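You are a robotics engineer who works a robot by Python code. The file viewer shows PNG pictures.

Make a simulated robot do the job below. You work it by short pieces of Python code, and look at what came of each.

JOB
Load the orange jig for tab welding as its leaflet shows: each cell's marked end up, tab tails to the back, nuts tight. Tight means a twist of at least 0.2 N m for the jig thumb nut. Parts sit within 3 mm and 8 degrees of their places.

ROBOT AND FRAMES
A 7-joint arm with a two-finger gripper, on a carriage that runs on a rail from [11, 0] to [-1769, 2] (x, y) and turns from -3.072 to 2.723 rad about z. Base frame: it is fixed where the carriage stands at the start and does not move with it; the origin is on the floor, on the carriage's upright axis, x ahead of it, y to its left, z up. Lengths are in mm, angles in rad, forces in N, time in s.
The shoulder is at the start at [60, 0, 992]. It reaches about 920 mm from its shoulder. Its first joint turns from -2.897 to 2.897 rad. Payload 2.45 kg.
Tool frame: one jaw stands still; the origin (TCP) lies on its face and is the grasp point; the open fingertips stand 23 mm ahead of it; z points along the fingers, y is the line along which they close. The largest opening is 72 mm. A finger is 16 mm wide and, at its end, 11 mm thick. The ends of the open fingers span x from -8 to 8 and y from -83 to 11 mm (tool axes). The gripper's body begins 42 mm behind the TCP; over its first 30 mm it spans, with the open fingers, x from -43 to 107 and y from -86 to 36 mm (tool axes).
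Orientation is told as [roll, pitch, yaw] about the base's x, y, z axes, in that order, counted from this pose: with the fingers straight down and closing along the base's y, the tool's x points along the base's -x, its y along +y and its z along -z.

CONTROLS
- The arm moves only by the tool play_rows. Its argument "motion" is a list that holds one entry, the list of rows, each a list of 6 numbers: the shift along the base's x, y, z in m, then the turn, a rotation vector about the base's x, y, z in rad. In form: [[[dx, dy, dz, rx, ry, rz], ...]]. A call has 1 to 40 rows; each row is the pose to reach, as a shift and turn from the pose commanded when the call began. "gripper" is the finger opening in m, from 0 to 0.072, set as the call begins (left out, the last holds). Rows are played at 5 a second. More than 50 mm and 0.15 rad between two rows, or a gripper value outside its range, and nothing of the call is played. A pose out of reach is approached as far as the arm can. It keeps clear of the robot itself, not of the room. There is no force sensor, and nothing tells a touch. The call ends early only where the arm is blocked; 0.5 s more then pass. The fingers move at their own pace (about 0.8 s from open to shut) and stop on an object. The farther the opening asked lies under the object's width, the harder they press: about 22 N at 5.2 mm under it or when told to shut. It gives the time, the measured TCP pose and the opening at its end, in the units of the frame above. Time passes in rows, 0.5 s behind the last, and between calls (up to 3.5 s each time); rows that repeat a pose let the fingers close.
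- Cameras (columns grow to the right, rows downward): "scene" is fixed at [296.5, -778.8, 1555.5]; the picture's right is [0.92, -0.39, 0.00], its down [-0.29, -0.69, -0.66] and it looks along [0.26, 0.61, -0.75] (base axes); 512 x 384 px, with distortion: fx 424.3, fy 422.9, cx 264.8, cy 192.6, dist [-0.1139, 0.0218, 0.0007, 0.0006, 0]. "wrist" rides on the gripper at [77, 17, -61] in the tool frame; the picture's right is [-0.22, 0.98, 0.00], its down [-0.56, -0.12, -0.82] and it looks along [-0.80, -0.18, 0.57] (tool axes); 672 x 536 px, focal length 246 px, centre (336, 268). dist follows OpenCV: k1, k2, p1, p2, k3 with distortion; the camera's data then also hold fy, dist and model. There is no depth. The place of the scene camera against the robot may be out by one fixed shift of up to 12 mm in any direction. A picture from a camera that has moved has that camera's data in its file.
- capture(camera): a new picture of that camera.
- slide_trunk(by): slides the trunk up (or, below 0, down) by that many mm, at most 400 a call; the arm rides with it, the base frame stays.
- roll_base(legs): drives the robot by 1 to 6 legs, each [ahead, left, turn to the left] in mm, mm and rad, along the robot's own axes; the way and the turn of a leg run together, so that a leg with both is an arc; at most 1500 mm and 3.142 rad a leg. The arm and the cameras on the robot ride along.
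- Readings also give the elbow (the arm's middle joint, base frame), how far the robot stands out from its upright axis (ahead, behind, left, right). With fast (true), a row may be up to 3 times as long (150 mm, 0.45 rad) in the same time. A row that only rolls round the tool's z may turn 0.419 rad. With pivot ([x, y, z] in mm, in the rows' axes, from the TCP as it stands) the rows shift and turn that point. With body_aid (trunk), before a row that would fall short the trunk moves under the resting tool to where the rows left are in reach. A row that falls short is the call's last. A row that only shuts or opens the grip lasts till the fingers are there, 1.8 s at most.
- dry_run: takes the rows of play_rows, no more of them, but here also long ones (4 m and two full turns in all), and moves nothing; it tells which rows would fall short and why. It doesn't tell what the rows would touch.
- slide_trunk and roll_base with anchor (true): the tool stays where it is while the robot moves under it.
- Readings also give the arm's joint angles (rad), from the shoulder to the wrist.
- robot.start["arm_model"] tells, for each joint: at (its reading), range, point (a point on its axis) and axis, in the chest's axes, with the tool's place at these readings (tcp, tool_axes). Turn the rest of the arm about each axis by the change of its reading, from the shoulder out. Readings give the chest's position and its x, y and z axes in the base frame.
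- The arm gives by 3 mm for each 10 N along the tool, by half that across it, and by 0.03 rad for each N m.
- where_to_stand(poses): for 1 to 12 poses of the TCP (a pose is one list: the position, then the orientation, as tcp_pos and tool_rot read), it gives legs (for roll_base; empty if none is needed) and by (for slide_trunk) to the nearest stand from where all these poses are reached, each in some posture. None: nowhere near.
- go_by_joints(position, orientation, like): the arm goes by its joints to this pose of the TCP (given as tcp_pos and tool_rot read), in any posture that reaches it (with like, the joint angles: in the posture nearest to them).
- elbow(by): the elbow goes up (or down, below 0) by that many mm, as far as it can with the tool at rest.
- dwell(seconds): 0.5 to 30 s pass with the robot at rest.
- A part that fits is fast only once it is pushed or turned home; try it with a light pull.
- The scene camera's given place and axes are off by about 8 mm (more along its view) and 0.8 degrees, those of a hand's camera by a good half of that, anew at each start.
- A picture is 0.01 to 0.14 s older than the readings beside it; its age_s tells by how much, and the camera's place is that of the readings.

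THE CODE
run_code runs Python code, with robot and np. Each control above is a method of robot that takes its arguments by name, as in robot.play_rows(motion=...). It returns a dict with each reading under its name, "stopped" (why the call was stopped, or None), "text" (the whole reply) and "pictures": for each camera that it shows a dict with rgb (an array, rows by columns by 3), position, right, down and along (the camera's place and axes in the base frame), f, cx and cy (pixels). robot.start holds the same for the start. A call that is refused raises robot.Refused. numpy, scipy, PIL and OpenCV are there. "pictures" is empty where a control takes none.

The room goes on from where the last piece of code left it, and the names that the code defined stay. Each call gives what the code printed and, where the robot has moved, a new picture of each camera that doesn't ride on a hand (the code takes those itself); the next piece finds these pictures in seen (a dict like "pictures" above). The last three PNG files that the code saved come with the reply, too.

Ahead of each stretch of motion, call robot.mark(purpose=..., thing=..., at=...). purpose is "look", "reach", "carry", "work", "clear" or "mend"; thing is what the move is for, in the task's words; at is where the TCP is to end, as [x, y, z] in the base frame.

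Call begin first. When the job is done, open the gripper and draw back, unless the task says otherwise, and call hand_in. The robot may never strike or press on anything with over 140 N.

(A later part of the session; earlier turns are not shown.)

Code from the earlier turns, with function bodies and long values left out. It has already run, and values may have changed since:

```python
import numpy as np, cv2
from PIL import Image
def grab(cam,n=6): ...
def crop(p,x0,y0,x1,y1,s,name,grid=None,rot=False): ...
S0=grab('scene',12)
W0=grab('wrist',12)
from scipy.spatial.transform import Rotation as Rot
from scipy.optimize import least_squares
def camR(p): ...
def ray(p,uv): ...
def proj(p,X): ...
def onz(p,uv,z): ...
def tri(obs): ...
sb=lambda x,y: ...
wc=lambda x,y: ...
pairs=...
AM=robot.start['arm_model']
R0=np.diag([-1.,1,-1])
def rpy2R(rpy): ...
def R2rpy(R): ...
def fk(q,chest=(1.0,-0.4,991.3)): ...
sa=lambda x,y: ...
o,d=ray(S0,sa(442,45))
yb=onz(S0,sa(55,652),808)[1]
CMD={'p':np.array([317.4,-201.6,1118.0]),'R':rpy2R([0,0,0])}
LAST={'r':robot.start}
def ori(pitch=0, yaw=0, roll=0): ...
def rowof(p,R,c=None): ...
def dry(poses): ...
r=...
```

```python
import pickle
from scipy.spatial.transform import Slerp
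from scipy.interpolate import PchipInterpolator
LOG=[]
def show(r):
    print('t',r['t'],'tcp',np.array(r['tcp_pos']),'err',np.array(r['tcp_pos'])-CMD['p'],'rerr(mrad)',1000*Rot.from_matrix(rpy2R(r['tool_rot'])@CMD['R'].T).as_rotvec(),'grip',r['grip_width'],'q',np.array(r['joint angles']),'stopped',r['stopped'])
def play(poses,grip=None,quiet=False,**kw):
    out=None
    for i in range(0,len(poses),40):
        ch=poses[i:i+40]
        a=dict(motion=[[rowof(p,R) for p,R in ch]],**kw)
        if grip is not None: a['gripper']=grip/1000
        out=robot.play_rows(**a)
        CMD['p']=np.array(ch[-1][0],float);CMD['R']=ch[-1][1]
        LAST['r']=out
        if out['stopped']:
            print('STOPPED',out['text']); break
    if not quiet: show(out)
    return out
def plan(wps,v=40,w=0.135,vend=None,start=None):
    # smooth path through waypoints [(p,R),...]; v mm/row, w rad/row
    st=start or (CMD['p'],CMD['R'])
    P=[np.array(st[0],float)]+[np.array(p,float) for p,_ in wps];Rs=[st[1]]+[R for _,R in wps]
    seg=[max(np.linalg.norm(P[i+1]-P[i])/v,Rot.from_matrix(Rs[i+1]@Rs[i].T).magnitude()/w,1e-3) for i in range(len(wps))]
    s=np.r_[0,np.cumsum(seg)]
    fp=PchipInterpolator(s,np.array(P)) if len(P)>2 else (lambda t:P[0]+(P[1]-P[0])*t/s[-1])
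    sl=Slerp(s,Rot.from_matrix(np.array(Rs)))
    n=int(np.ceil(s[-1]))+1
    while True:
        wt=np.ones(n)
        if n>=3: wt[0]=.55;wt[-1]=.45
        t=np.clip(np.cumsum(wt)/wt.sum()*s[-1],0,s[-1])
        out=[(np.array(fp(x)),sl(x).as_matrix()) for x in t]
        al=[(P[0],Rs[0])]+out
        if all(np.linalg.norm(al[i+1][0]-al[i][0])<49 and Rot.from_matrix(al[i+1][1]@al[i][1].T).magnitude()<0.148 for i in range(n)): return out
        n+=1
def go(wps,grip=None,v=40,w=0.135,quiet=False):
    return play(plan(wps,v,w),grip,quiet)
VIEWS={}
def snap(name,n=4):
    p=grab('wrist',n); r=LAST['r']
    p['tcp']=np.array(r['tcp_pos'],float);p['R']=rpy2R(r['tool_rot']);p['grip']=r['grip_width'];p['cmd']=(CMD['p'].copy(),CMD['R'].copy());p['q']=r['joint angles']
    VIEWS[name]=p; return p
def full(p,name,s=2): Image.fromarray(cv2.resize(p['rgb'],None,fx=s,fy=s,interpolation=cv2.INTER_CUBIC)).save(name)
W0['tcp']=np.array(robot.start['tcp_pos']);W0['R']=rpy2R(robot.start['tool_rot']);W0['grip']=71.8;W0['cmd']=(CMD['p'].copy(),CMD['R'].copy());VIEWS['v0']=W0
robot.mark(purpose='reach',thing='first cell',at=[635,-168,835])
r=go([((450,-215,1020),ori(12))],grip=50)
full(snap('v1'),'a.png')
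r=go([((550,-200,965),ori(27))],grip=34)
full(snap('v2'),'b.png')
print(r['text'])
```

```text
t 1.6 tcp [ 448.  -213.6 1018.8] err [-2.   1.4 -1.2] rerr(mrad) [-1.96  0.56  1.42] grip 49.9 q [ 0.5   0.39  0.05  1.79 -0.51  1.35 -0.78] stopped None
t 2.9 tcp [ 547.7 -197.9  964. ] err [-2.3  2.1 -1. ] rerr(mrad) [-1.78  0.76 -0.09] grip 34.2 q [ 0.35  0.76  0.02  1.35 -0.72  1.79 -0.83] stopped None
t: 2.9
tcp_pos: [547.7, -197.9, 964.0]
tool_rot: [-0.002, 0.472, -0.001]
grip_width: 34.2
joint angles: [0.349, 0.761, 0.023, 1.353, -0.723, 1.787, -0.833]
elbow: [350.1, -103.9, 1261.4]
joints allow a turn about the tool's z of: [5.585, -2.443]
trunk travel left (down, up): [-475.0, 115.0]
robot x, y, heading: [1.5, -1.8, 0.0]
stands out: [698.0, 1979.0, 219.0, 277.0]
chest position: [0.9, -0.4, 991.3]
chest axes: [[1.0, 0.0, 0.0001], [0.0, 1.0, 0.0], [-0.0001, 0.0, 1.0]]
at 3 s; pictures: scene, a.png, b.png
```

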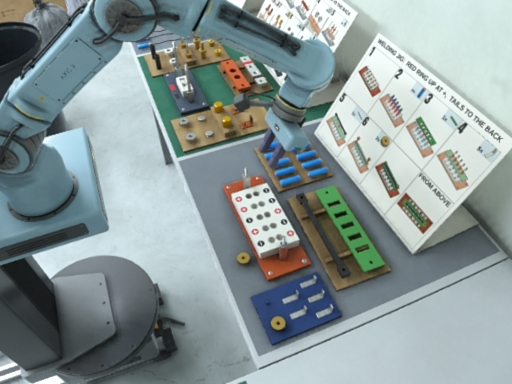

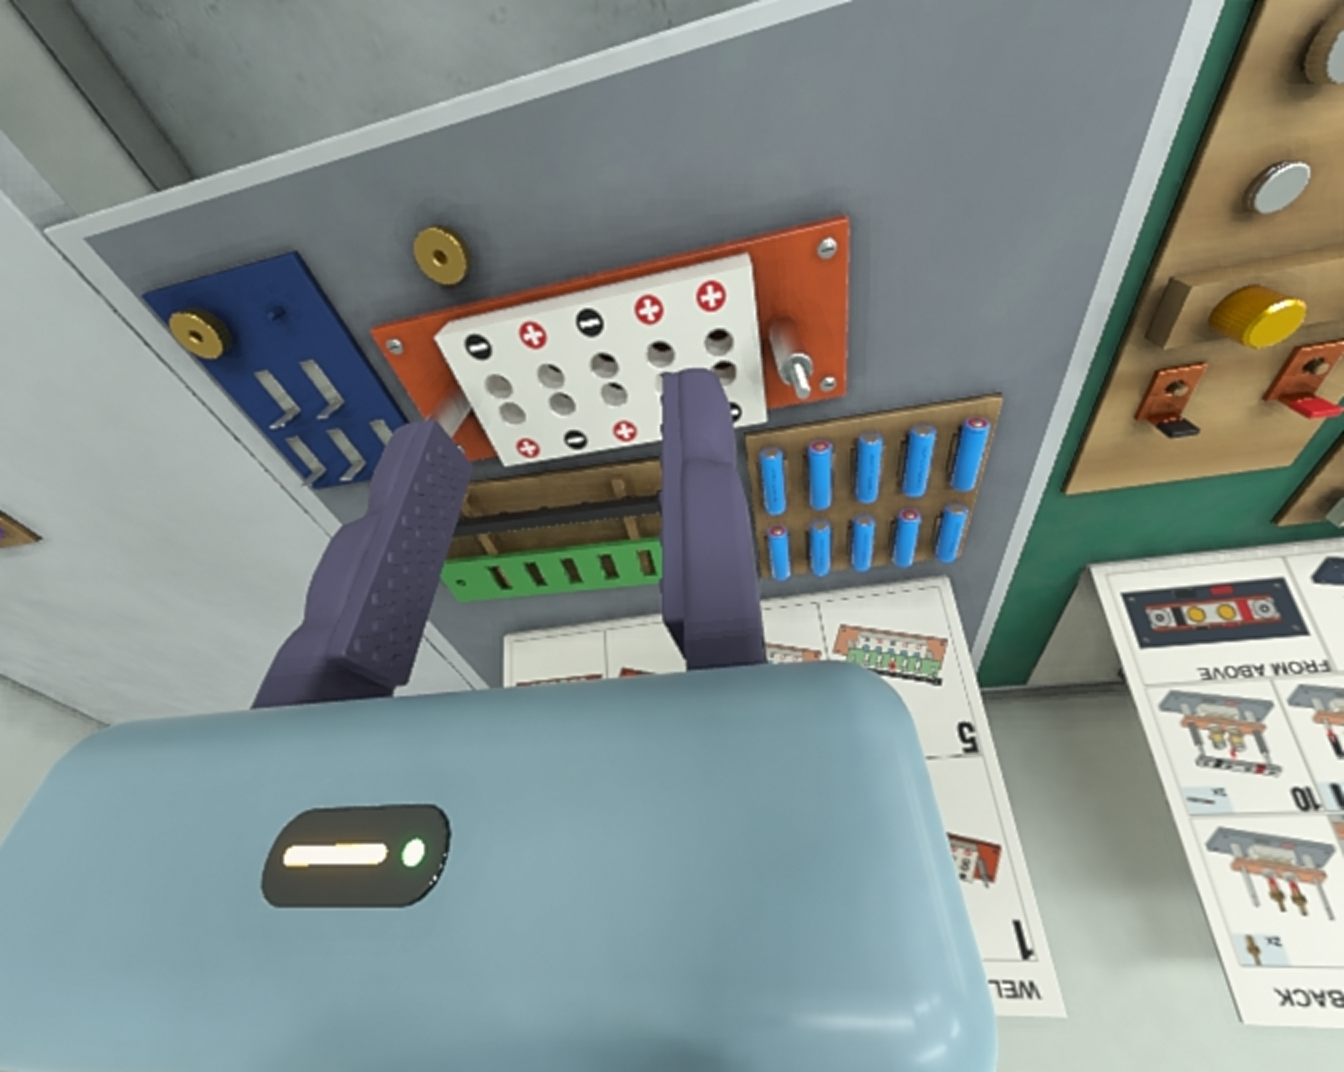

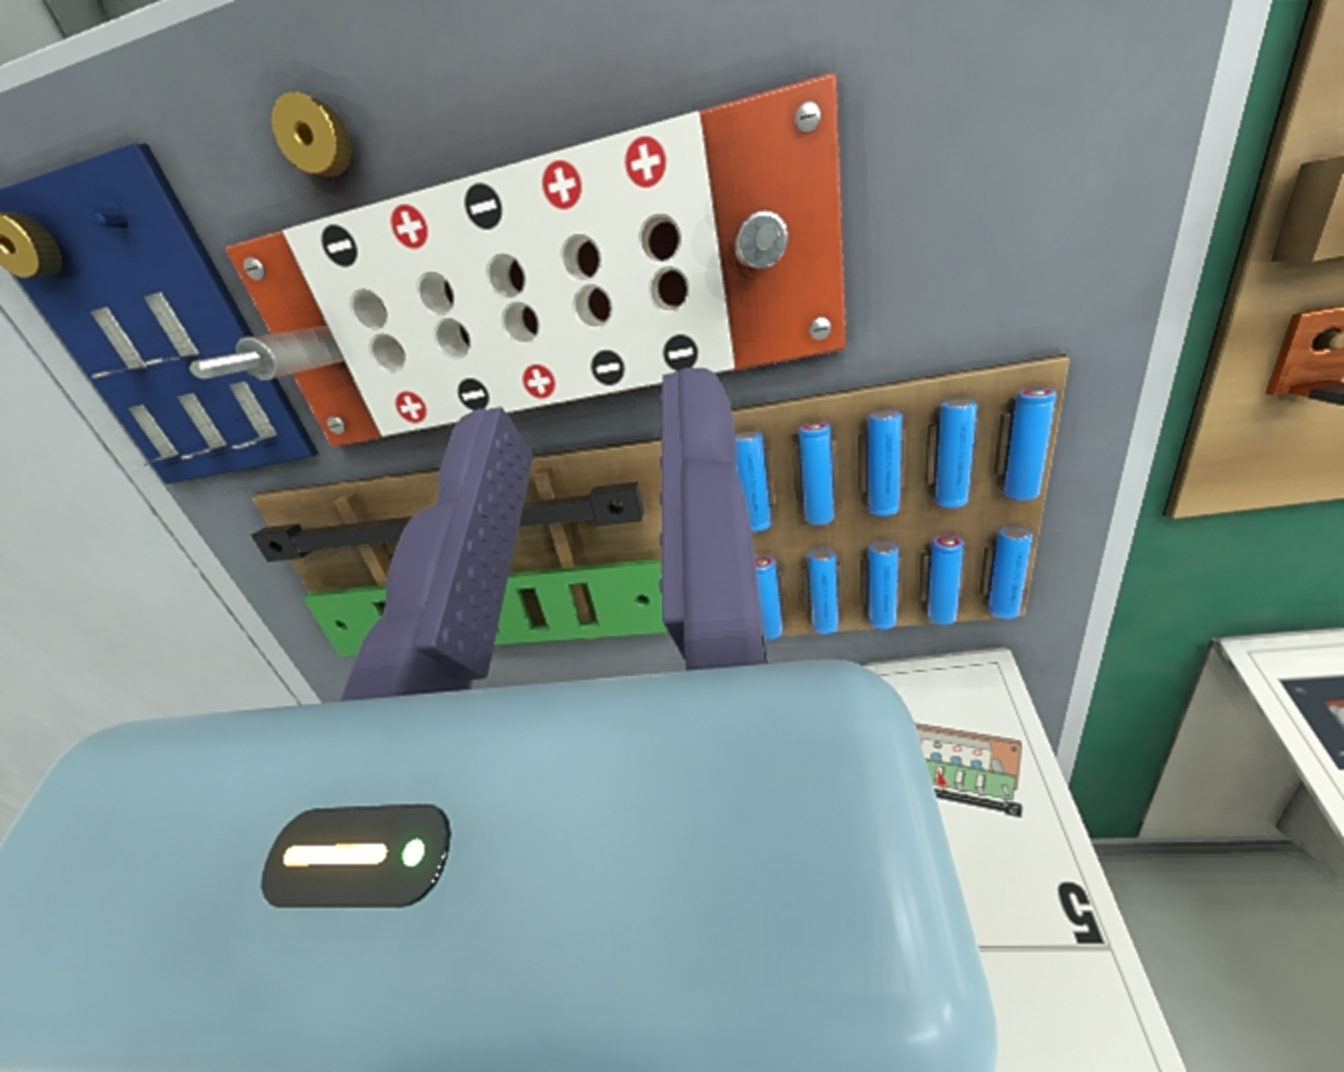

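```python
from scipy import ndimage as ndi
V=VIEWS
# nominal mount
def mount(p):
    Rc=camR(p); U,_,Vt=np.linalg.svd(Rc); Rc=U@Vt
    return p['R'].T@(p['position']-p['tcp']), Rc@p['R']
for k in V: print(k,mount(V[k])[0],mount(V[k])[1].round(4).ravel())
MP0=np.mean([mount(V[k])[0] for k in V],0); MR0=Rot.from_matrix([mount(V[k])[1] for k in V]).mean().as_matrix()
h2=lambda x,y:(x/2-.5,y/2-.5)
OBS={'v0':{k:wc(*b) for k,(a,b) in pairs.items()},
'v1':{k:h2(*v) for k,v in dict(mF1=(711,296),mF2=(650,310),mF3=(590,323),mF4=(533,335),mF5=(478,347),mB3=(625,431),mB4=(575,439),mB5=(527,447),hF1=(719,341),hF2=(661,353),hF3=(604,364),hF4=(551,376),hF5=(498,386),hB3=(614,394),hB4=(562,404),hB5=(512,412),sc1=(827,248),sc2=(828,384),sc3=(394,346),nutA=(440,257),nutB=(196,335),stud1=(803,391),lidh2=(460,582),blue1=(297,253),blue2=(144,294),tray1=(1002,396),base1=(848,218),base3=(373,330)).items()},
'v2':{k:h2(*v) for k,v in dict(mF1=(645,161),mF2=(562,185),mF3=(484,206),mF4=(409,227),mF5=(339,245),mB1=(680,352),mB2=(608,368),mB3=(539,382),mB5=(411,407),hF1=(661,237),hF2=(581,256),hF3=(505,274),hF4=(436,292),hF5=(369,308),hB1=(670,288),hB2=(592,304),hB3=(520,321),hB4=(452,337),hB5=(387,352),sc1=(807,117),sc2=(820,328),sc3=(253,268),nutA=(304,134),nutB=(8,244),stud1=(766,238),stud2=(195,371),lidh2=(341,624),barh2=(275,545),blue1=(140,145),blue3=(313,457),tray1=(1068,358),base1=(836,75),base3=(227,246),wood1=(252,497)).items()}}
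def mkcam(tcp,R,mp,mr,f=246.2):
    Rc=mr@R.T
    return dict(position=tcp+R@mp,right=Rc[0],down=Rc[1],along=Rc[2],f=f,cx=335.5,cy=267.5)
def rectify(img,cam,x0,x1,y0,y1,z,s=6):
    xs=np.arange(x1,x0,-1/s);ys=np.arange(y1,y0,-1/s)  # rows: x descending; cols: y descending
    X,Y=np.meshgrid(xs,ys,indexing='ij');uv=proj(cam,np.c_[X.ravel(),Y.ravel(),np.full(X.size,z)]).astype(np.float32)
    return cv2.remap(img,uv[:,0].reshape(X.shape),uv[:,1].reshape(X.shape),cv2.INTER_CUBIC)
def BA(OBS,sp=0.6,sr=0.0015,spx=0.3,W=None,verbose=True):
    vs=list(OBS);names=sorted({k for v in vs for k in OBS[v] if sum(k in OBS[u] for u in vs)>=2})
    X0=np.array([tri([(V[v],OBS[v][k]) for v in vs if k in OBS[v]])[0] for k in names])
    def un(x):
        mp=MP0+x[:3];mr=Rot.from_rotvec(x[3:6]).as_matrix()@MR0;f=246.2+x[6]
        d=x[7:7+6*len(vs)].reshape(-1,6);X=x[7+6*len(vs):].reshape(-1,3)
        cams={v:mkcam(V[v]['tcp']+d[i,:3],Rot.from_rotvec(d[i,3:]).as_matrix()@V[v]['R'],mp,mr,f) for i,v in enumerate(vs)}
        return mp,mr,f,d,X,cams
    idx={v:[names.index(k) for k in OBS[v] if k in names] for v in vs};uv={v:np.array([OBS[v][k] for k in OBS[v] if k in names]) for v in vs}
    ww={v:np.array([(W or {}).get(k,1) for k in OBS[v] if k in names])[:,None] for v in vs}
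    def res(x):
        mp,mr,f,d,X,cams=un(x)
        return np.concatenate([((proj(cams[v],X[idx[v]])-uv[v])*ww[v]).ravel()/spx for v in vs]+[x[:3]/4,x[3:6]/0.008,[x[6]/1.0],(d[:,:3]/sp).ravel(),(d[:,3:]/sr).ravel()])
    s=least_squares(res,np.r_[np.zeros(7+6*len(vs)),X0.ravel()],loss='soft_l1',f_scale=2,x_scale='jac')
    mp,mr,f,d,X,cams=un(s.x)
    C=np.linalg.inv(s.jac.T@s.jac);sd=np.sqrt(np.diag(C))
    if verbose:
        print('mount d',s.x[:3],'+-',sd[:3],'rot mrad',s.x[3:6]*1e3,'+-',sd[3:6]*1e3,'f',f)
        for i,v in enumerate(vs): print(v,d[i,:3],d[i,3:]*1e3,'rms',np.sqrt(np.mean((proj(cams[v],X[idx[v]])-uv[v])**2)).round(2))
    return mp,mr,f,dict(zip(names,X)),cams
MP,MR,F,PT,CAMS=BA(OBS)
for k,v in PT.items(): print(k,v)
```

```text
v0 [ 78.53  16.84 -59.5 ] [-0.21  0.98 -0.   -0.56 -0.12 -0.82 -0.8  -0.17  0.57]
v1 [ 76.62  16.24 -62.64] [-0.22  0.98  0.   -0.56 -0.12 -0.82 -0.8  -0.18  0.57]
v2 [ 75.26  15.14 -61.65] [-0.22  0.98  0.   -0.56 -0.12 -0.82 -0.8  -0.18  0.57]
mount d [-5.97 -0.02  0.12] +- [3.88 4.   3.79] rot mrad [ 1.23 -9.72 -8.04] +- [5.94 3.43 6.18] f 246.25719209065593
v0 [-0.35  0.45 -0.19] [0.8  0.4  0.16] rms 0.28
v1 [1.03 0.   0.8 ] [ 1.1   0.19 -0.26] rms 0.21
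v2 [-0.48 -0.45 -0.52] [-1.49 -0.69  0.65] rms 0.17
barh2 [ 598.86 -447.16  831.19]
base1 [ 459.43 -133.25  809.05]
base3 [ 460.42 -399.23  811.17]
blue1 [ 417.52 -419.77  804.51]
blue2 [ 417.6  -521.48  804.81]
blue3 [ 560.16 -421.09  804.08]
hB3 [ 515.17 -267.16  833.85]
hB4 [ 515.55 -298.87  833.56]
hB5 [ 515.71 -330.89  833.01]
hF1 [ 497.51 -203.39  832.71]
hF2 [ 497.52 -235.25  833.24]
hF3 [ 497.46 -267.39  833.48]
hF4 [ 498.06 -298.7   833.43]
hF5 [ 498.07 -330.89  832.92]
lidh2 [ 662.92 -449.44  821.17]
mB3 [ 540.31 -267.46  833.3 ]
mB4 [ 538.3  -298.48  836.14]
mB5 [ 540.3  -331.36  832.99]
mF1 [ 473.87 -204.05  834.23]
mF2 [ 474.34 -235.68  833.84]
mF3 [ 474.44 -267.4   833.91]
mF4 [ 474.64 -299.59  833.52]
mF5 [ 474.56 -331.28  833.73]
nutA [ 433.55 -338.11  815.12]
nutB [ 440.67 -495.35  820.1 ]
sc1 [ 469.85 -144.29  812.69]
sc2 [ 543.41 -143.75  813.06]
sc3 [ 470.92 -391.08  812.68]
stud1 [ 507.14 -168.63  884.52]
stud2 [ 507.73 -366.06  887.49]
tray1 [577.   -36.91 804.66]
wood1 [ 576.19 -471.82  805.9 ]
at 3 s; pictures: none, as the robot has not moved
```

```python
for i in range(4):
    r=robot.capture(camera='wrist');p=r['pictures']['wrist']
    print(list(r.keys()),p['position'],p['right'].round(4),p['age_s'],p['rgb'].mean().round(1))
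for k in V:
    p=V[k]; Rt=(camR(p).T@MR0); tcpc=p['position']-Rt@np.array([77,17,-61.])
    print(k,'cam-derived tcp - cmd',tcpc-p['cmd'][0],'read - cmd',p['tcp']-p['cmd'][0],'fk-cmd',fk(p.get('q',robot.start['joint angles']))[0]-p['cmd'][0], 'rot',1e3*Rot.from_matrix(Rt@p['cmd'][1].T).as_rotvec())
print({k:v for k,v in seen['scene'].items() if k!='rgb'})
```

```text
['stopped', 'text', 'taken', 'pictures'] [ 508.7 -182.6 1053.1] [ 0.19  0.98 -0.1 ] 0.038 129.4
['stopped', 'text', 'taken', 'pictures'] [ 508.7 -182.6 1053.1] [ 0.19  0.98 -0.1 ] 0.038 135.3
['stopped', 'text', 'taken', 'pictures'] [ 508.7 -182.6 1053.1] [ 0.19  0.98 -0.1 ] 0.038 139.1
['stopped', 'text', 'taken', 'pictures'] [ 508.7 -182.6 1053.1] [ 0.19  0.98 -0.1 ] 0.038 140.2
v0 cam-derived tcp - cmd [-1.46  0.04 -1.47] read - cmd [0. 0. 0.] fk-cmd [-0.42  0.27 -0.95] rot [ 1.11 -0.68 -0.3 ]
v1 cam-derived tcp - cmd [-1.29  0.55  0.33] read - cmd [-2.   1.4 -1.2] fk-cmd [-0.15  0.47 -1.03] rot [-1.86  0.33 -0.13]
v2 cam-derived tcp - cmd [-0.52  0.13 -1.23] read - cmd [-2.3  2.1 -1. ] fk-cmd [-0.89 -0.17 -2.41] rot [-3.23  1.67  0.42]
{'position': array([ 296.5, -778.8, 1555.5]), 'right': array([ 0.92, -0.39,  0.  ]), 'down': array([-0.29, -0.69, -0.66]), 'along': array([ 0.26,  0.61, -0.75]), 'f': 424.3, 'cx': 264.8, 'cy': 192.6, 'fy': 422.9, 'dist': array([-0.11,  0.02,  0.  ,  0.  ,  0.  ]), 'model': 'radial', 'age_s': 0.048}
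at 3 s; pictures: none, as the robot has not moved
```

```python
OFF=np.array([-1.0,0.5,-0.9])
CMD['p']=CMD['p']+OFF
for k in V:
    p=V[k]; p['cmd']=(p['cmd'][0]+OFF,p['cmd'][1])
def fuse(p):
    Rt=Rot.from_matrix(camR(p).T@MR0).as_matrix(); tcpc=p['position']-Rt@np.array([77,17,-61.])
    p.setdefault('read',(p['tcp'].copy(),p['R'].copy()))
    p['tcp']=0.5*p['cmd'][0]+0.25*tcpc+0.25*p['read'][0]
    p['R']=Rot.from_matrix([p['cmd'][1],Rt,p['read'][1]]).mean([.3,.35,.35]).as_matrix()
for k in V: fuse(V[k])
MP0=np.array([77,17,-61.])
def tcam(mp,mr,f=246.2): return mkcam(np.zeros(3),np.eye(3),mp,mr,f)
def overlay(p,cam,segs,x0,y0,x1,y1,s,gam=1.0,grid=10):
    a=p['rgb'][y0:y1,x0:x1].astype(np.float32)/255
    im=cv2.resize((a**gam*255).astype(np.uint8),None,fx=s,fy=s,interpolation=cv2.INTER_CUBIC)
    for sg in segs:
        col=(255,0,0)
        if isinstance(sg,tuple): sg,col=sg
        uv=(proj(cam,sg)-[x0,y0]+.5)*s-.5
        if len(uv)==1: cv2.drawMarker(im,tuple(int(round(c)) for c in uv[0]),col,cv2.MARKER_CROSS,9,1)
        else: cv2.polylines(im,[(uv*16).round().astype(np.int32)],False,col,1,cv2.LINE_AA,4)
    if grid:
        for x in range((x0//grid+1)*grid,x1,grid):
            X=int((x-x0+.5)*s); cv2.line(im,(X,0),(X,12),(255,255,0),1); cv2.putText(im,str(x),(X-12,24),0,0.4,(255,255,0),1)
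        for y in range((y0//grid+1)*grid,y1,grid):
            Y=int((y-y0+.5)*s); cv2.line(im,(0,Y),(12,Y),(255,255,0),1); cv2.putText(im,str(y),(14,Y+4),0,0.4,(255,255,0),1)
    return im
def save(im,n): Image.fromarray(np.ascontiguousarray(im)).save(n)
def fingers(w):
    return [np.array([[8,y,-23],[8,y,23],[-8,y,23],[-8,y,-23]]) for y in (0,-w)]+[np.array([[8,0,23],[8,11,23],[-8,11,23]]),np.array([[8,-w,23],[8,-w-11,23]])]
c=tcam(MP0,MR0)
save(overlay(V['v0'],c,fingers(71.8),60,200,220,365,7,0.6),'a.png')
save(overlay(V['v2'],c,fingers(34.1),165,170,395,360,6,0.6),'b.png')
save(overlay(V['v1'],c,fingers(50),115,170,395,365,5,0.6),'c.png')
```

```text
at 3 s; pictures: a.png, b.png, c.png
```

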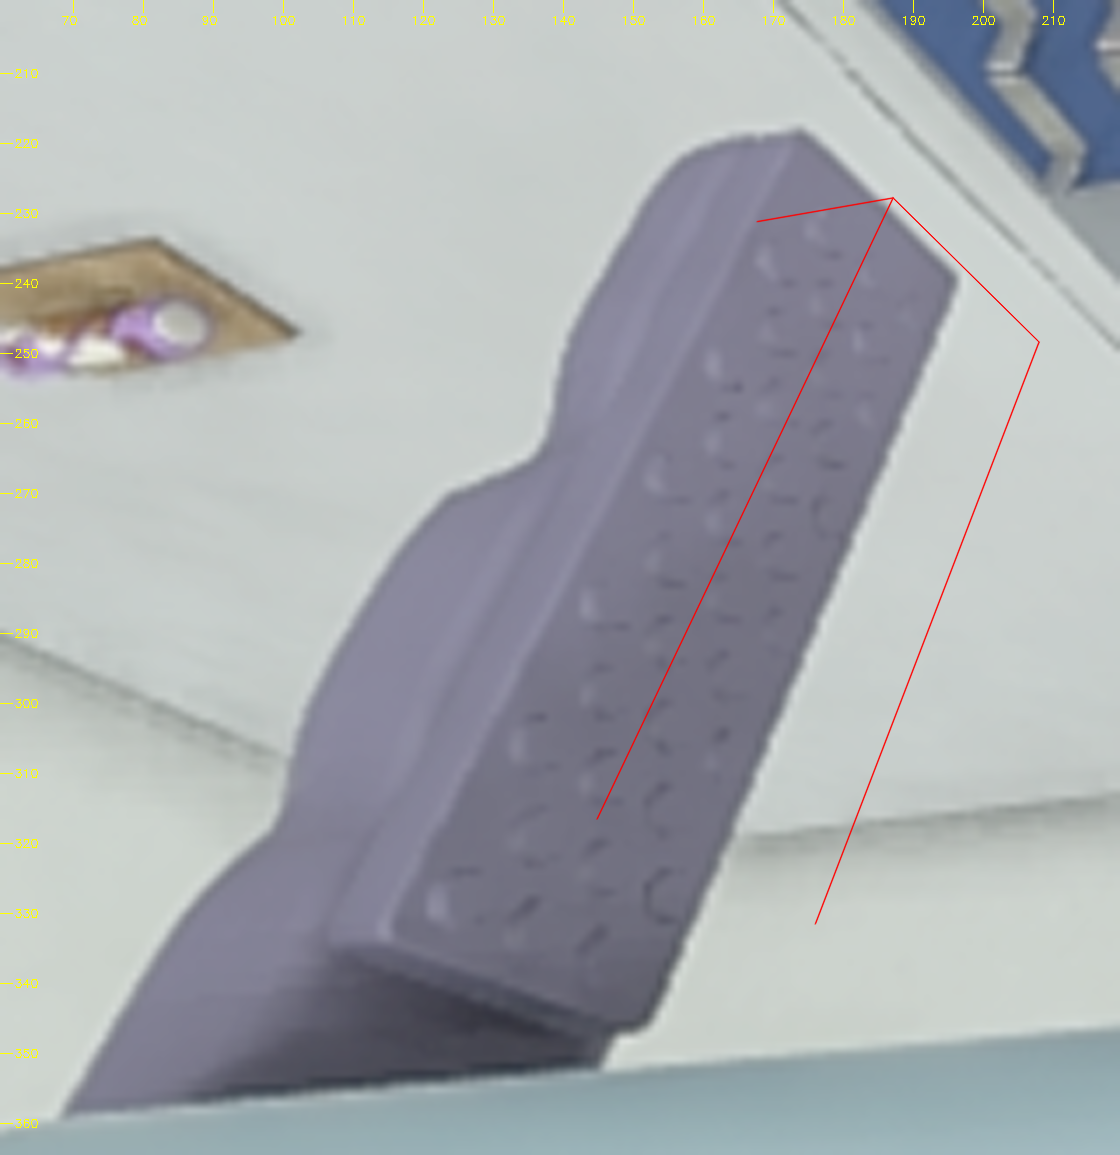

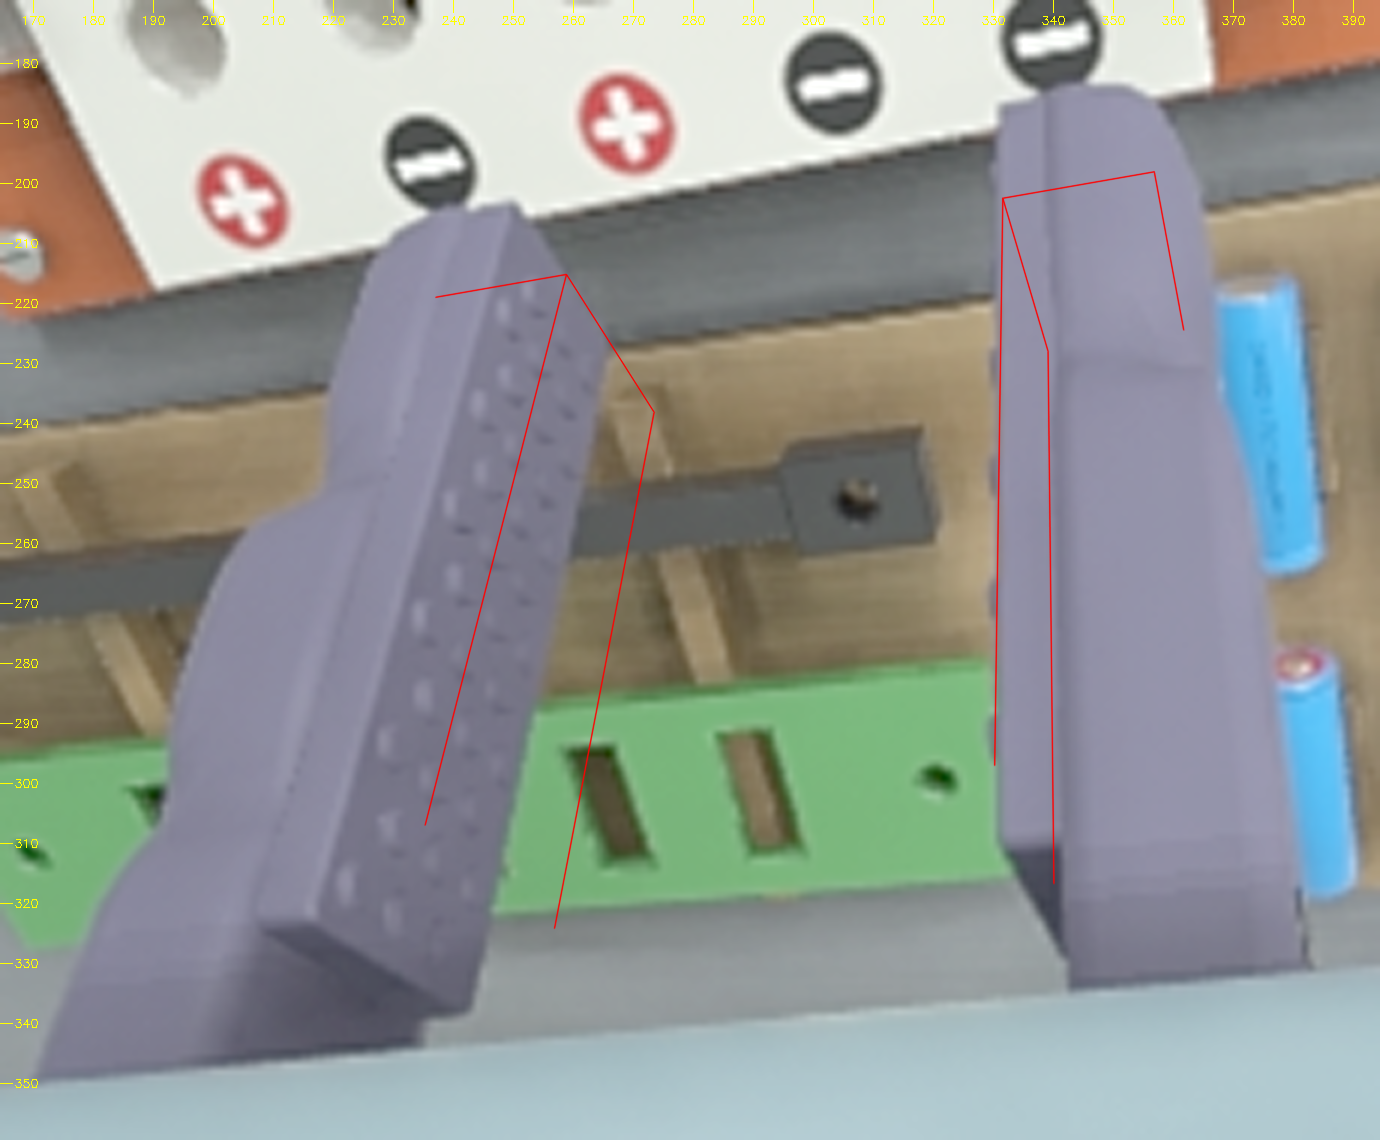

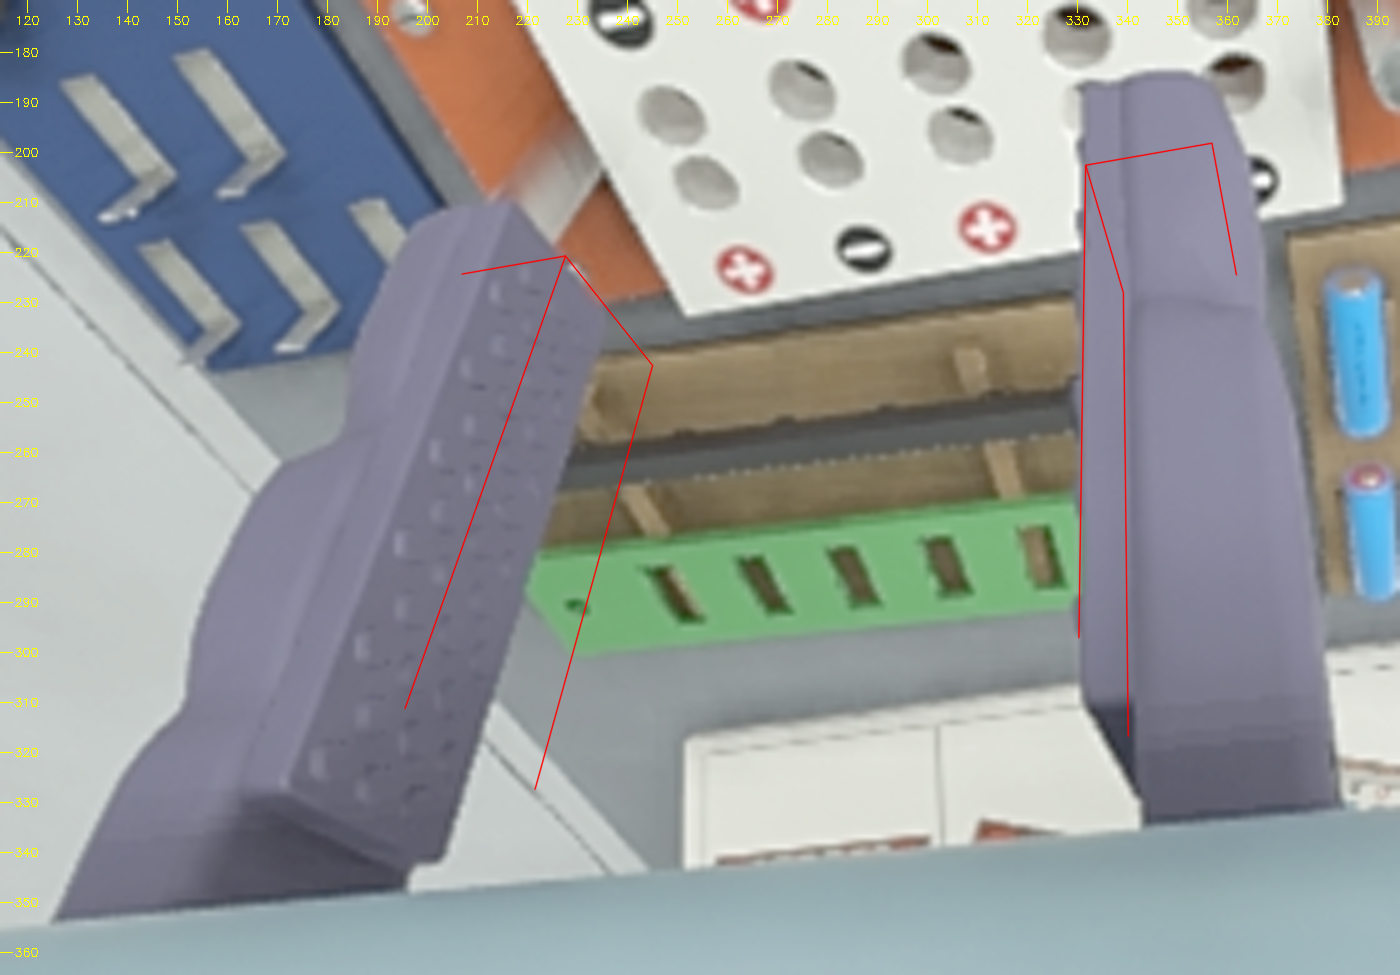

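```python
def cc(x0,y0,s): return lambda x,y:(x0+(x+.5)/s-.5,y0+(y+.5)/s-.5)
a=cc(60,200,7);b=cc(165,170,6);c_=cc(115,170,5)
FO=[(71.8,1,0,a(801,128)),(71.8,-1,0,a(958,279)),(71.8,1,1,a(388,938)),(71.8,-1,1,a(648,1027)),
(34.1,1,0,b(514,201)),(34.1,-1,0,b(606,352)),(34.1,1,1,b(314,922)),(34.1,-1,1,b(470,1010)),
(49.9,1,0,c_(514,197)),(49.9,-1,0,c_(606,318)),(49.9,1,1,c_(287,792)),(49.9,-1,1,c_(442,858)),
(None,1,0,b(999,105)),(None,1,1,b(1003,843))]
FUV=np.array([o[3] for o in FO])
def fpts(g):
    e,hw,hw2,zt,zb=g
    return np.array([[sx*(hw2 if k else hw),(e if w is None else -w-e),zb if k else zt] for w,sx,k,_ in FO])
def BA(OBS,sp=0.45,sr=0.0015,spx=0.25,W=None,verbose=True):
    vs=list(OBS);names=sorted({k for v in vs for k in OBS[v] if sum(k in OBS[u] for u in vs)>=2})
    X0=np.array([tri([(V[v],OBS[v][k]) for v in vs if k in OBS[v]])[0] for k in names]);n=12
    def un(x):
        mp=MP0+x[:3];mr=Rot.from_rotvec(x[3:6]).as_matrix()@MR0;f=246.2+x[6]
        d=x[n:n+6*len(vs)].reshape(-1,6);X=x[n+6*len(vs):].reshape(-1,3)
        cams={v:mkcam(V[v]['tcp']+d[i,:3],Rot.from_rotvec(d[i,3:]).as_matrix()@V[v]['R'],mp,mr,f) for i,v in enumerate(vs)}
        return mp,mr,f,d,X,cams
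    idx={v:[names.index(k) for k in OBS[v] if k in names] for v in vs};uv={v:np.array([OBS[v][k] for k in OBS[v] if k in names]) for v in vs}
    ww={v:np.array([(W or {}).get(k,1 if k[0] in 'mh' else .5) for k in OBS[v] if k in names])[:,None] for v in vs}
    g0=np.array([0.3,7.8,7.8,23,-23]);gs=np.array([.5,.6,.6,.5,5])
    def res(x):
        mp,mr,f,d,X,cams=un(x)
        return np.concatenate([((proj(cams[v],X[idx[v]])-uv[v])*ww[v]).ravel()/spx for v in vs]+[(proj(tcam(mp,mr,f),fpts(g0+x[7:12]))-FUV).ravel()/0.5,x[7:12]/gs,x[:3]/5,x[3:6]/0.008,[x[6]/1.0],(d[:,:3]/sp).ravel(),(d[:,3:]/sr).ravel()])
    s=least_squares(res,np.r_[np.zeros(n+6*len(vs)),X0.ravel()],loss='soft_l1',f_scale=2,x_scale='jac')
    mp,mr,f,d,X,cams=un(s.x)
    C=np.linalg.inv(s.jac.T@s.jac);sd=np.sqrt(np.diag(C))
    if verbose:
        print('mount d',s.x[:3],'+-',sd[:3],'rot mrad',s.x[3:6]*1e3,'+-',sd[3:6]*1e3,'f',f,'finger',g0+s.x[7:12],'frms',np.sqrt(np.mean((proj(tcam(mp,mr,f),fpts(g0+s.x[7:12]))-FUV)**2)).round(2))
        for i,v in enumerate(vs): print(v,d[i,:3],d[i,3:]*1e3,'rms',np.sqrt(np.mean((proj(cams[v],X[idx[v]])-uv[v])**2)).round(2))
    return mp,mr,f,dict(zip(names,X)),cams
OBS['v0'].pop('mB4');OBS['v0'].pop('peg')
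MP,MR,F,PT,CAMS=BA(OBS)
for k,v in PT.items(): print(k,v)
zt=np.mean([PT[k][2] for k in PT if k[0]=='m']);print(zt)
ims=[rectify(V[v]['rgb'],CAMS[v],455,560,-360,-175,zt,6) for v in ('v1','v2')]
save(np.vstack(ims),'a.png')
save(rectify(V['v2']['rgb'],CAMS['v2'],565,735,-210,-20,812,6),'b.png')
```

```text
mount d [-8.15 -1.78  1.07] +- [0.51 0.22 0.74] rot mrad [  3.73  -5.62 -10.25] +- [2.33 2.41 1.84] f 245.77387113727625 finger [  0.81   7.69   7.44  23.06 -30.68] frms 0.37
v0 [-0.16  0.11 -0.04] [ 0.14  0.37 -0.44] rms 0.29
v1 [0.39 0.07 0.17] [ 0.51 -0.39  0.72] rms 0.22
v2 [-0.21 -0.19 -0.13] [-0.38 -0.03  0.05] rms 0.18
barh2 [ 600.97 -451.19  829.56]
base1 [ 462.24 -135.16  806.48]
base3 [ 462.07 -402.44  809.07]
blue1 [ 418.93 -422.75  802.48]
blue2 [ 418.49 -524.75  803.  ]
blue3 [ 562.21 -424.91  802.13]
hB3 [ 517.65 -269.93  831.61]
hB4 [ 517.89 -301.8   831.4 ]
hB5 [ 517.91 -333.99  830.94]
hF1 [ 500.17 -205.74  830.33]
hF2 [ 500.04 -237.77  830.95]
hF3 [ 499.85 -270.09  831.22]
hF4 [ 500.31 -301.56  831.23]
hF5 [ 500.18 -333.91  830.8 ]
lidh2 [ 665.46 -453.93  819.58]
mB3 [ 542.92 -270.34  831.12]
mB5 [ 542.63 -334.59  830.94]
mF1 [ 476.41 -206.31  831.82]
mF2 [ 476.74 -238.11  831.48]
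mF3 [ 476.71 -269.99  831.61]
mF4 [ 476.78 -302.35  831.28]
mF5 [ 476.55 -334.2   831.57]
nutA [ 435.35 -340.87  812.89]
nutB [ 441.83 -498.78  818.33]
sc1 [ 472.65 -146.29  810.14]
sc2 [ 546.56 -146.02  810.66]
sc3 [ 472.66 -394.28  810.61]
stud1 [ 509.94 -170.75  882.27]
stud2 [ 509.69 -369.28  885.63]
tray1 [580.74 -38.84 802.19]
wood1 [ 578.1  -476.04  804.01]
831.4023656714093
at 3 s; pictures: a.png, b.png
```

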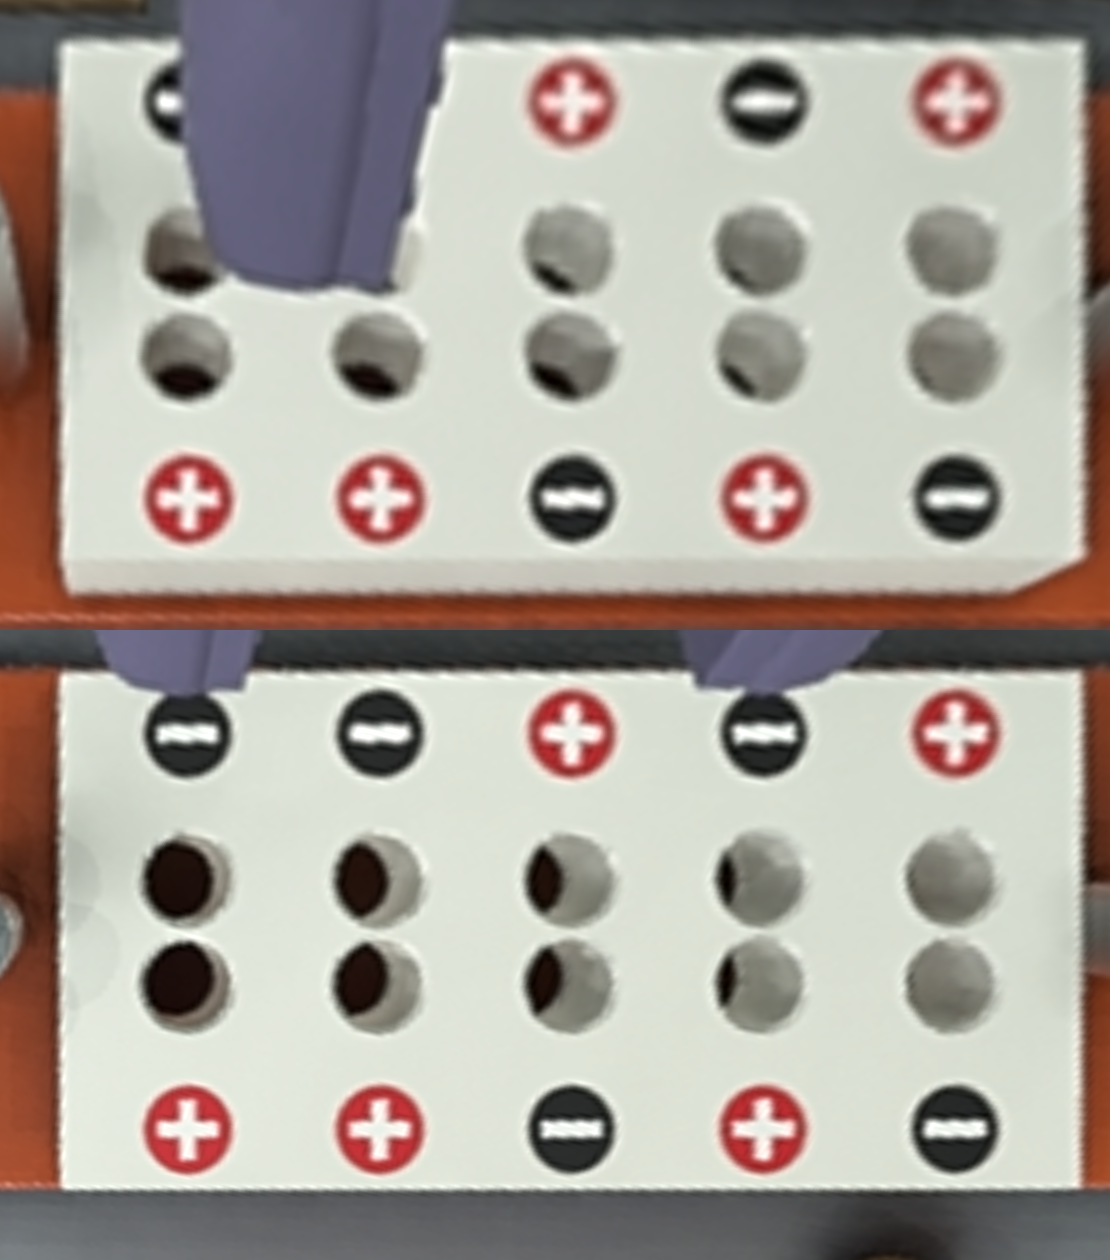

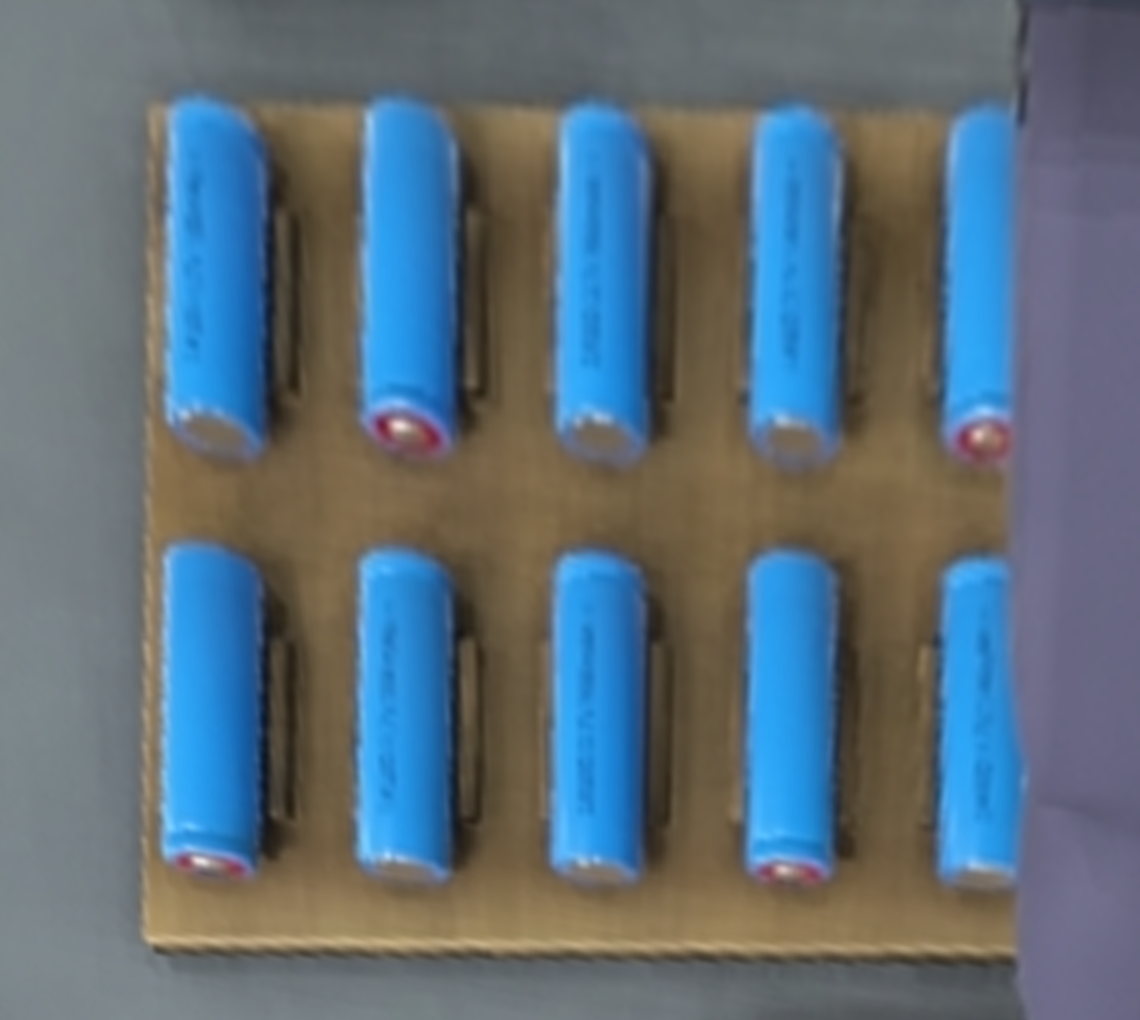

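```python
def pnp(cam,X,uv,w=None):
    X=np.array(X);uv=np.array(uv);R=camR(cam)
    def mk(x):
        c=dict(cam);Rn=R@Rot.from_rotvec(x[3:]).as_matrix().T
        c.update(position=cam['position']+x[:3],right=Rn[0],down=Rn[1],along=Rn[2]);return c
    s=least_squares(lambda x:np.r_[(proj(mk(x),X)-uv).ravel()/.25,x[:3]/10,x[3:]/.014],np.zeros(6),loss='soft_l1',x_scale='jac')
    print('pnp',s.x[:3],s.x[3:]*1e3,np.sqrt(np.mean((proj(mk(s.x),X)-uv)**2)));return mk(s.x)
ks=[k for k in pairs if k in PT]
SC=pnp({k:v for k,v in S0.items() if k!='rgb'},[PT[k] for k in ks],[sb(*pairs[k][0]) for k in ks])
BL=tri([(SC,sa(55,652)),(CAMS['v0'],wc(1432,592)),(CAMS['v1'],h2(946,577)),(CAMS['v2'],h2(1008,650))]);print('BL',BL)
BR=tri([(SC,sa(650,1375)),(CAMS['v0'],wc(632,722)),(CAMS['v1'],h2(504,636))]);print('BR',BR)
TL=tri([(SC,sa(442,45)),(CAMS['v1'],h2(1067,1016))]);print('TL',TL)
LN=np.cross(BR[0]-BL[0],TL[0]-BL[0]);LN/=np.linalg.norm(LN);LN*=np.sign(LN[2]);print(LN)
def axes(q):
    R=np.eye(3);o=[]
    for i in range(7):
        a=np.array(AM['axis'][i]);a=a/np.linalg.norm(a);o.append(R@a);R=R@Rot.from_rotvec(a*(q[i]-AM['at'][i])).as_matrix()
    return o
S2=grab('scene',4)
q=LAST['r']['joint angles'];t,R,pts=fk(q);ax=axes(q);print(pts[5],ax[5],ax[4])
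def circ(c,n,r,N=40):
    n=np.array(n,float)/np.linalg.norm(n);u=np.cross(n,[0.3,0.5,0.81]);u/=np.linalg.norm(u);v=np.cross(n,u);t=np.linspace(0,2*np.pi,N+1)
    return np.array(c)+r*(np.cos(t)[:,None]*u+np.sin(t)[:,None]*v)
def T(p,X): return np.array(X)@p['R'].T+p['tcp']
def box(x0,x1,y0,y1,z0,z1):
    return [np.array([[x0,y0,z],[x1,y0,z],[x1,y1,z],[x0,y1,z],[x0,y0,z]],float) for z in (z0,z1)]+[np.array([[x,y,z0],[x,y,z1]],float) for x in (x0,x1) for y in (y0,y1)]
def cambox(h=15,w=15,d0=0,d1=25):
    return [s@np.array([MR0[0],MR0[1],-MR0[2]])+MP0 for s in box(-w,w,-h,h,d0,d1)]
segs=[T(V['v2'],s) for s in cambox()]+[T(V['v2'],s) for s in fingers(34)]+[(circ(pts[5]-ax[5]*d,ax[5],50),(0,255,0)) for d in (30,80)]+[pts[5][None]]
save(overlay(S2,SC,segs,215,20,355,190,7),'a.png')
q0=robot.start['joint angles'];t,R,pts=fk(q0);ax=axes(q0)
segs=[T(V['v0'],s) for s in cambox()]+[T(V['v0'],s) for s in fingers(72)]+[(circ(pts[5]-ax[5]*d,ax[5],50),(0,255,0)) for d in (30,80)]+[pts[5][None]]
save(overlay(S0,SC,segs,40,0,190,170,7),'b.png')
```

```text
pnp [-3.86 -1.1  -8.67] [-8.79 -2.57 -1.47] 0.3572086009169123
BL (array([749.69, -46.48, 803.04]), [1.25, 0.7, 0.58, 0.71])
BR (array([ 766.17, -466.19,  803.67]), [0.49, 1.02, 0.77])
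TL (array([ 895.04,  -41.63, 1065.16]), [1.1, 1.1])
[-0.87 -0.03  0.49]
[ 632.05 -199.82 1124.14] [ 0.34  0.58 -0.74] [ 0.81 -0.27 -0.52]
at 3 s; pictures: a.png, b.png
```

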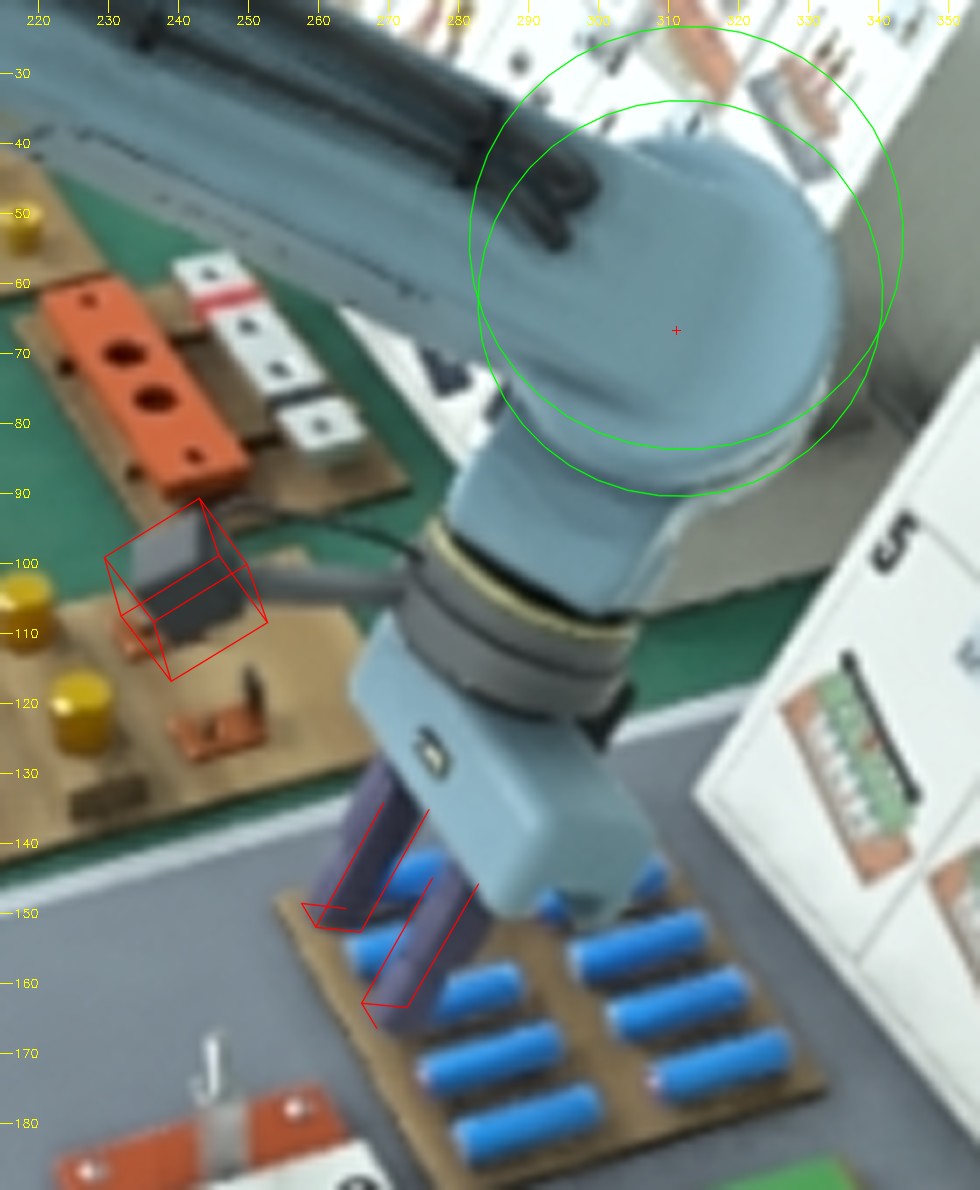

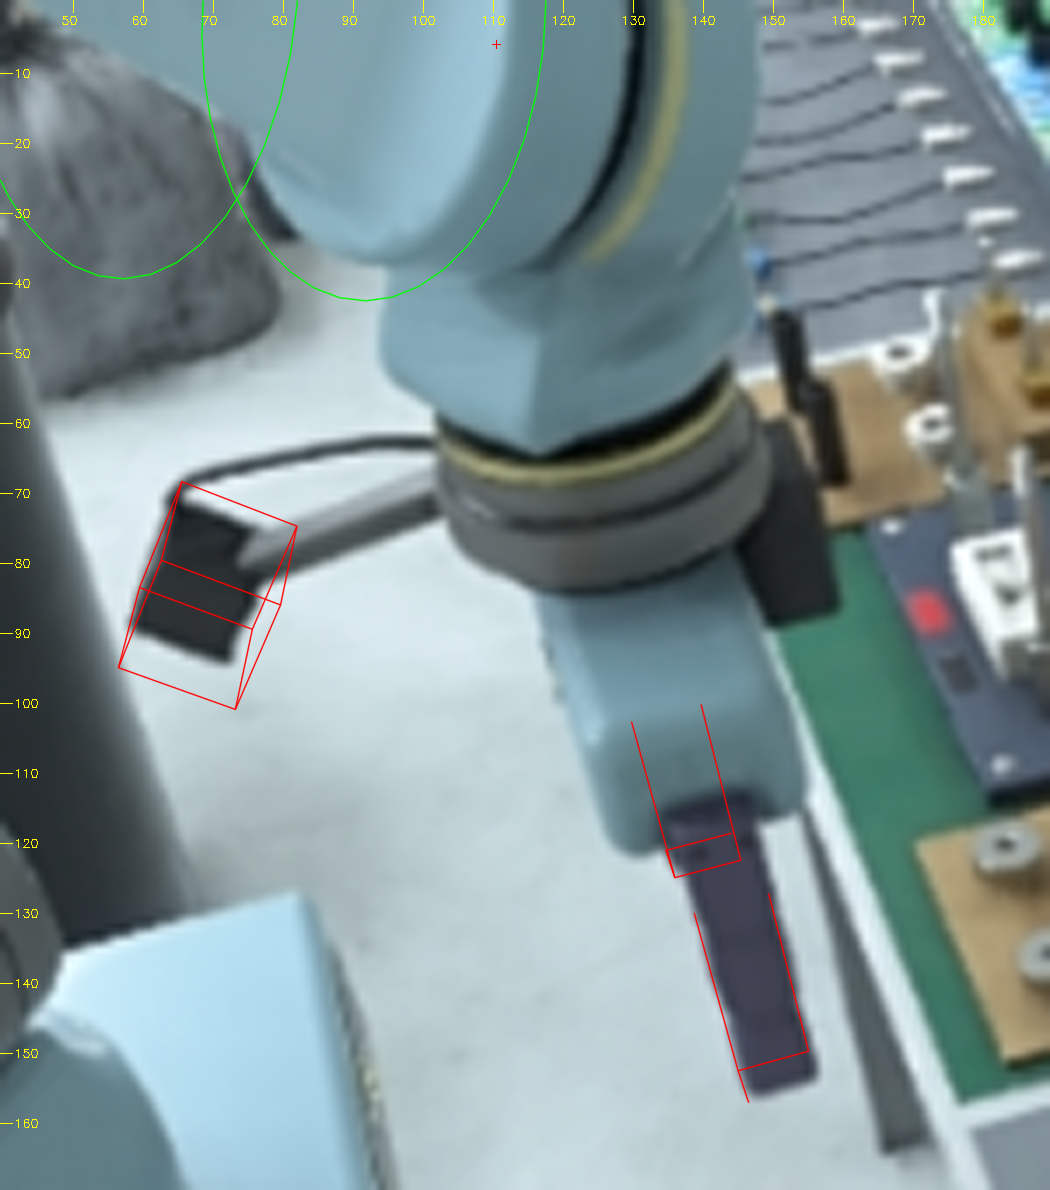

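```python
_snap=snap
def camof(p): return mkcam(p['tcp'],p['R'],MP,MR,F)
def snap(name,n=4):
    p=_snap(name,n);fuse(p);return p
def tipTCP(tip,R): return np.array(tip,float)-R[:,2]*23
BP=40
R=ori(BP)
r=go([(tipTCP((630,-175,850),R),R)],grip=21)
p=snap('v3');full(p,'a.png')
save(rectify(p['rgb'],camof(p),565,735,-215,-25,810,6),'b.png')
```

```text
t 4.3 tcp [ 644.4 -175.   866.5] err [-0.38  0.   -1.12] rerr(mrad) [ 0.77 -2.13  2.36] grip 21.0 q [ 0.22  1.3  -0.11  0.57 -1.1   2.54 -1.3 ] stopped None
at 4 s; pictures: scene, a.png, b.png
```

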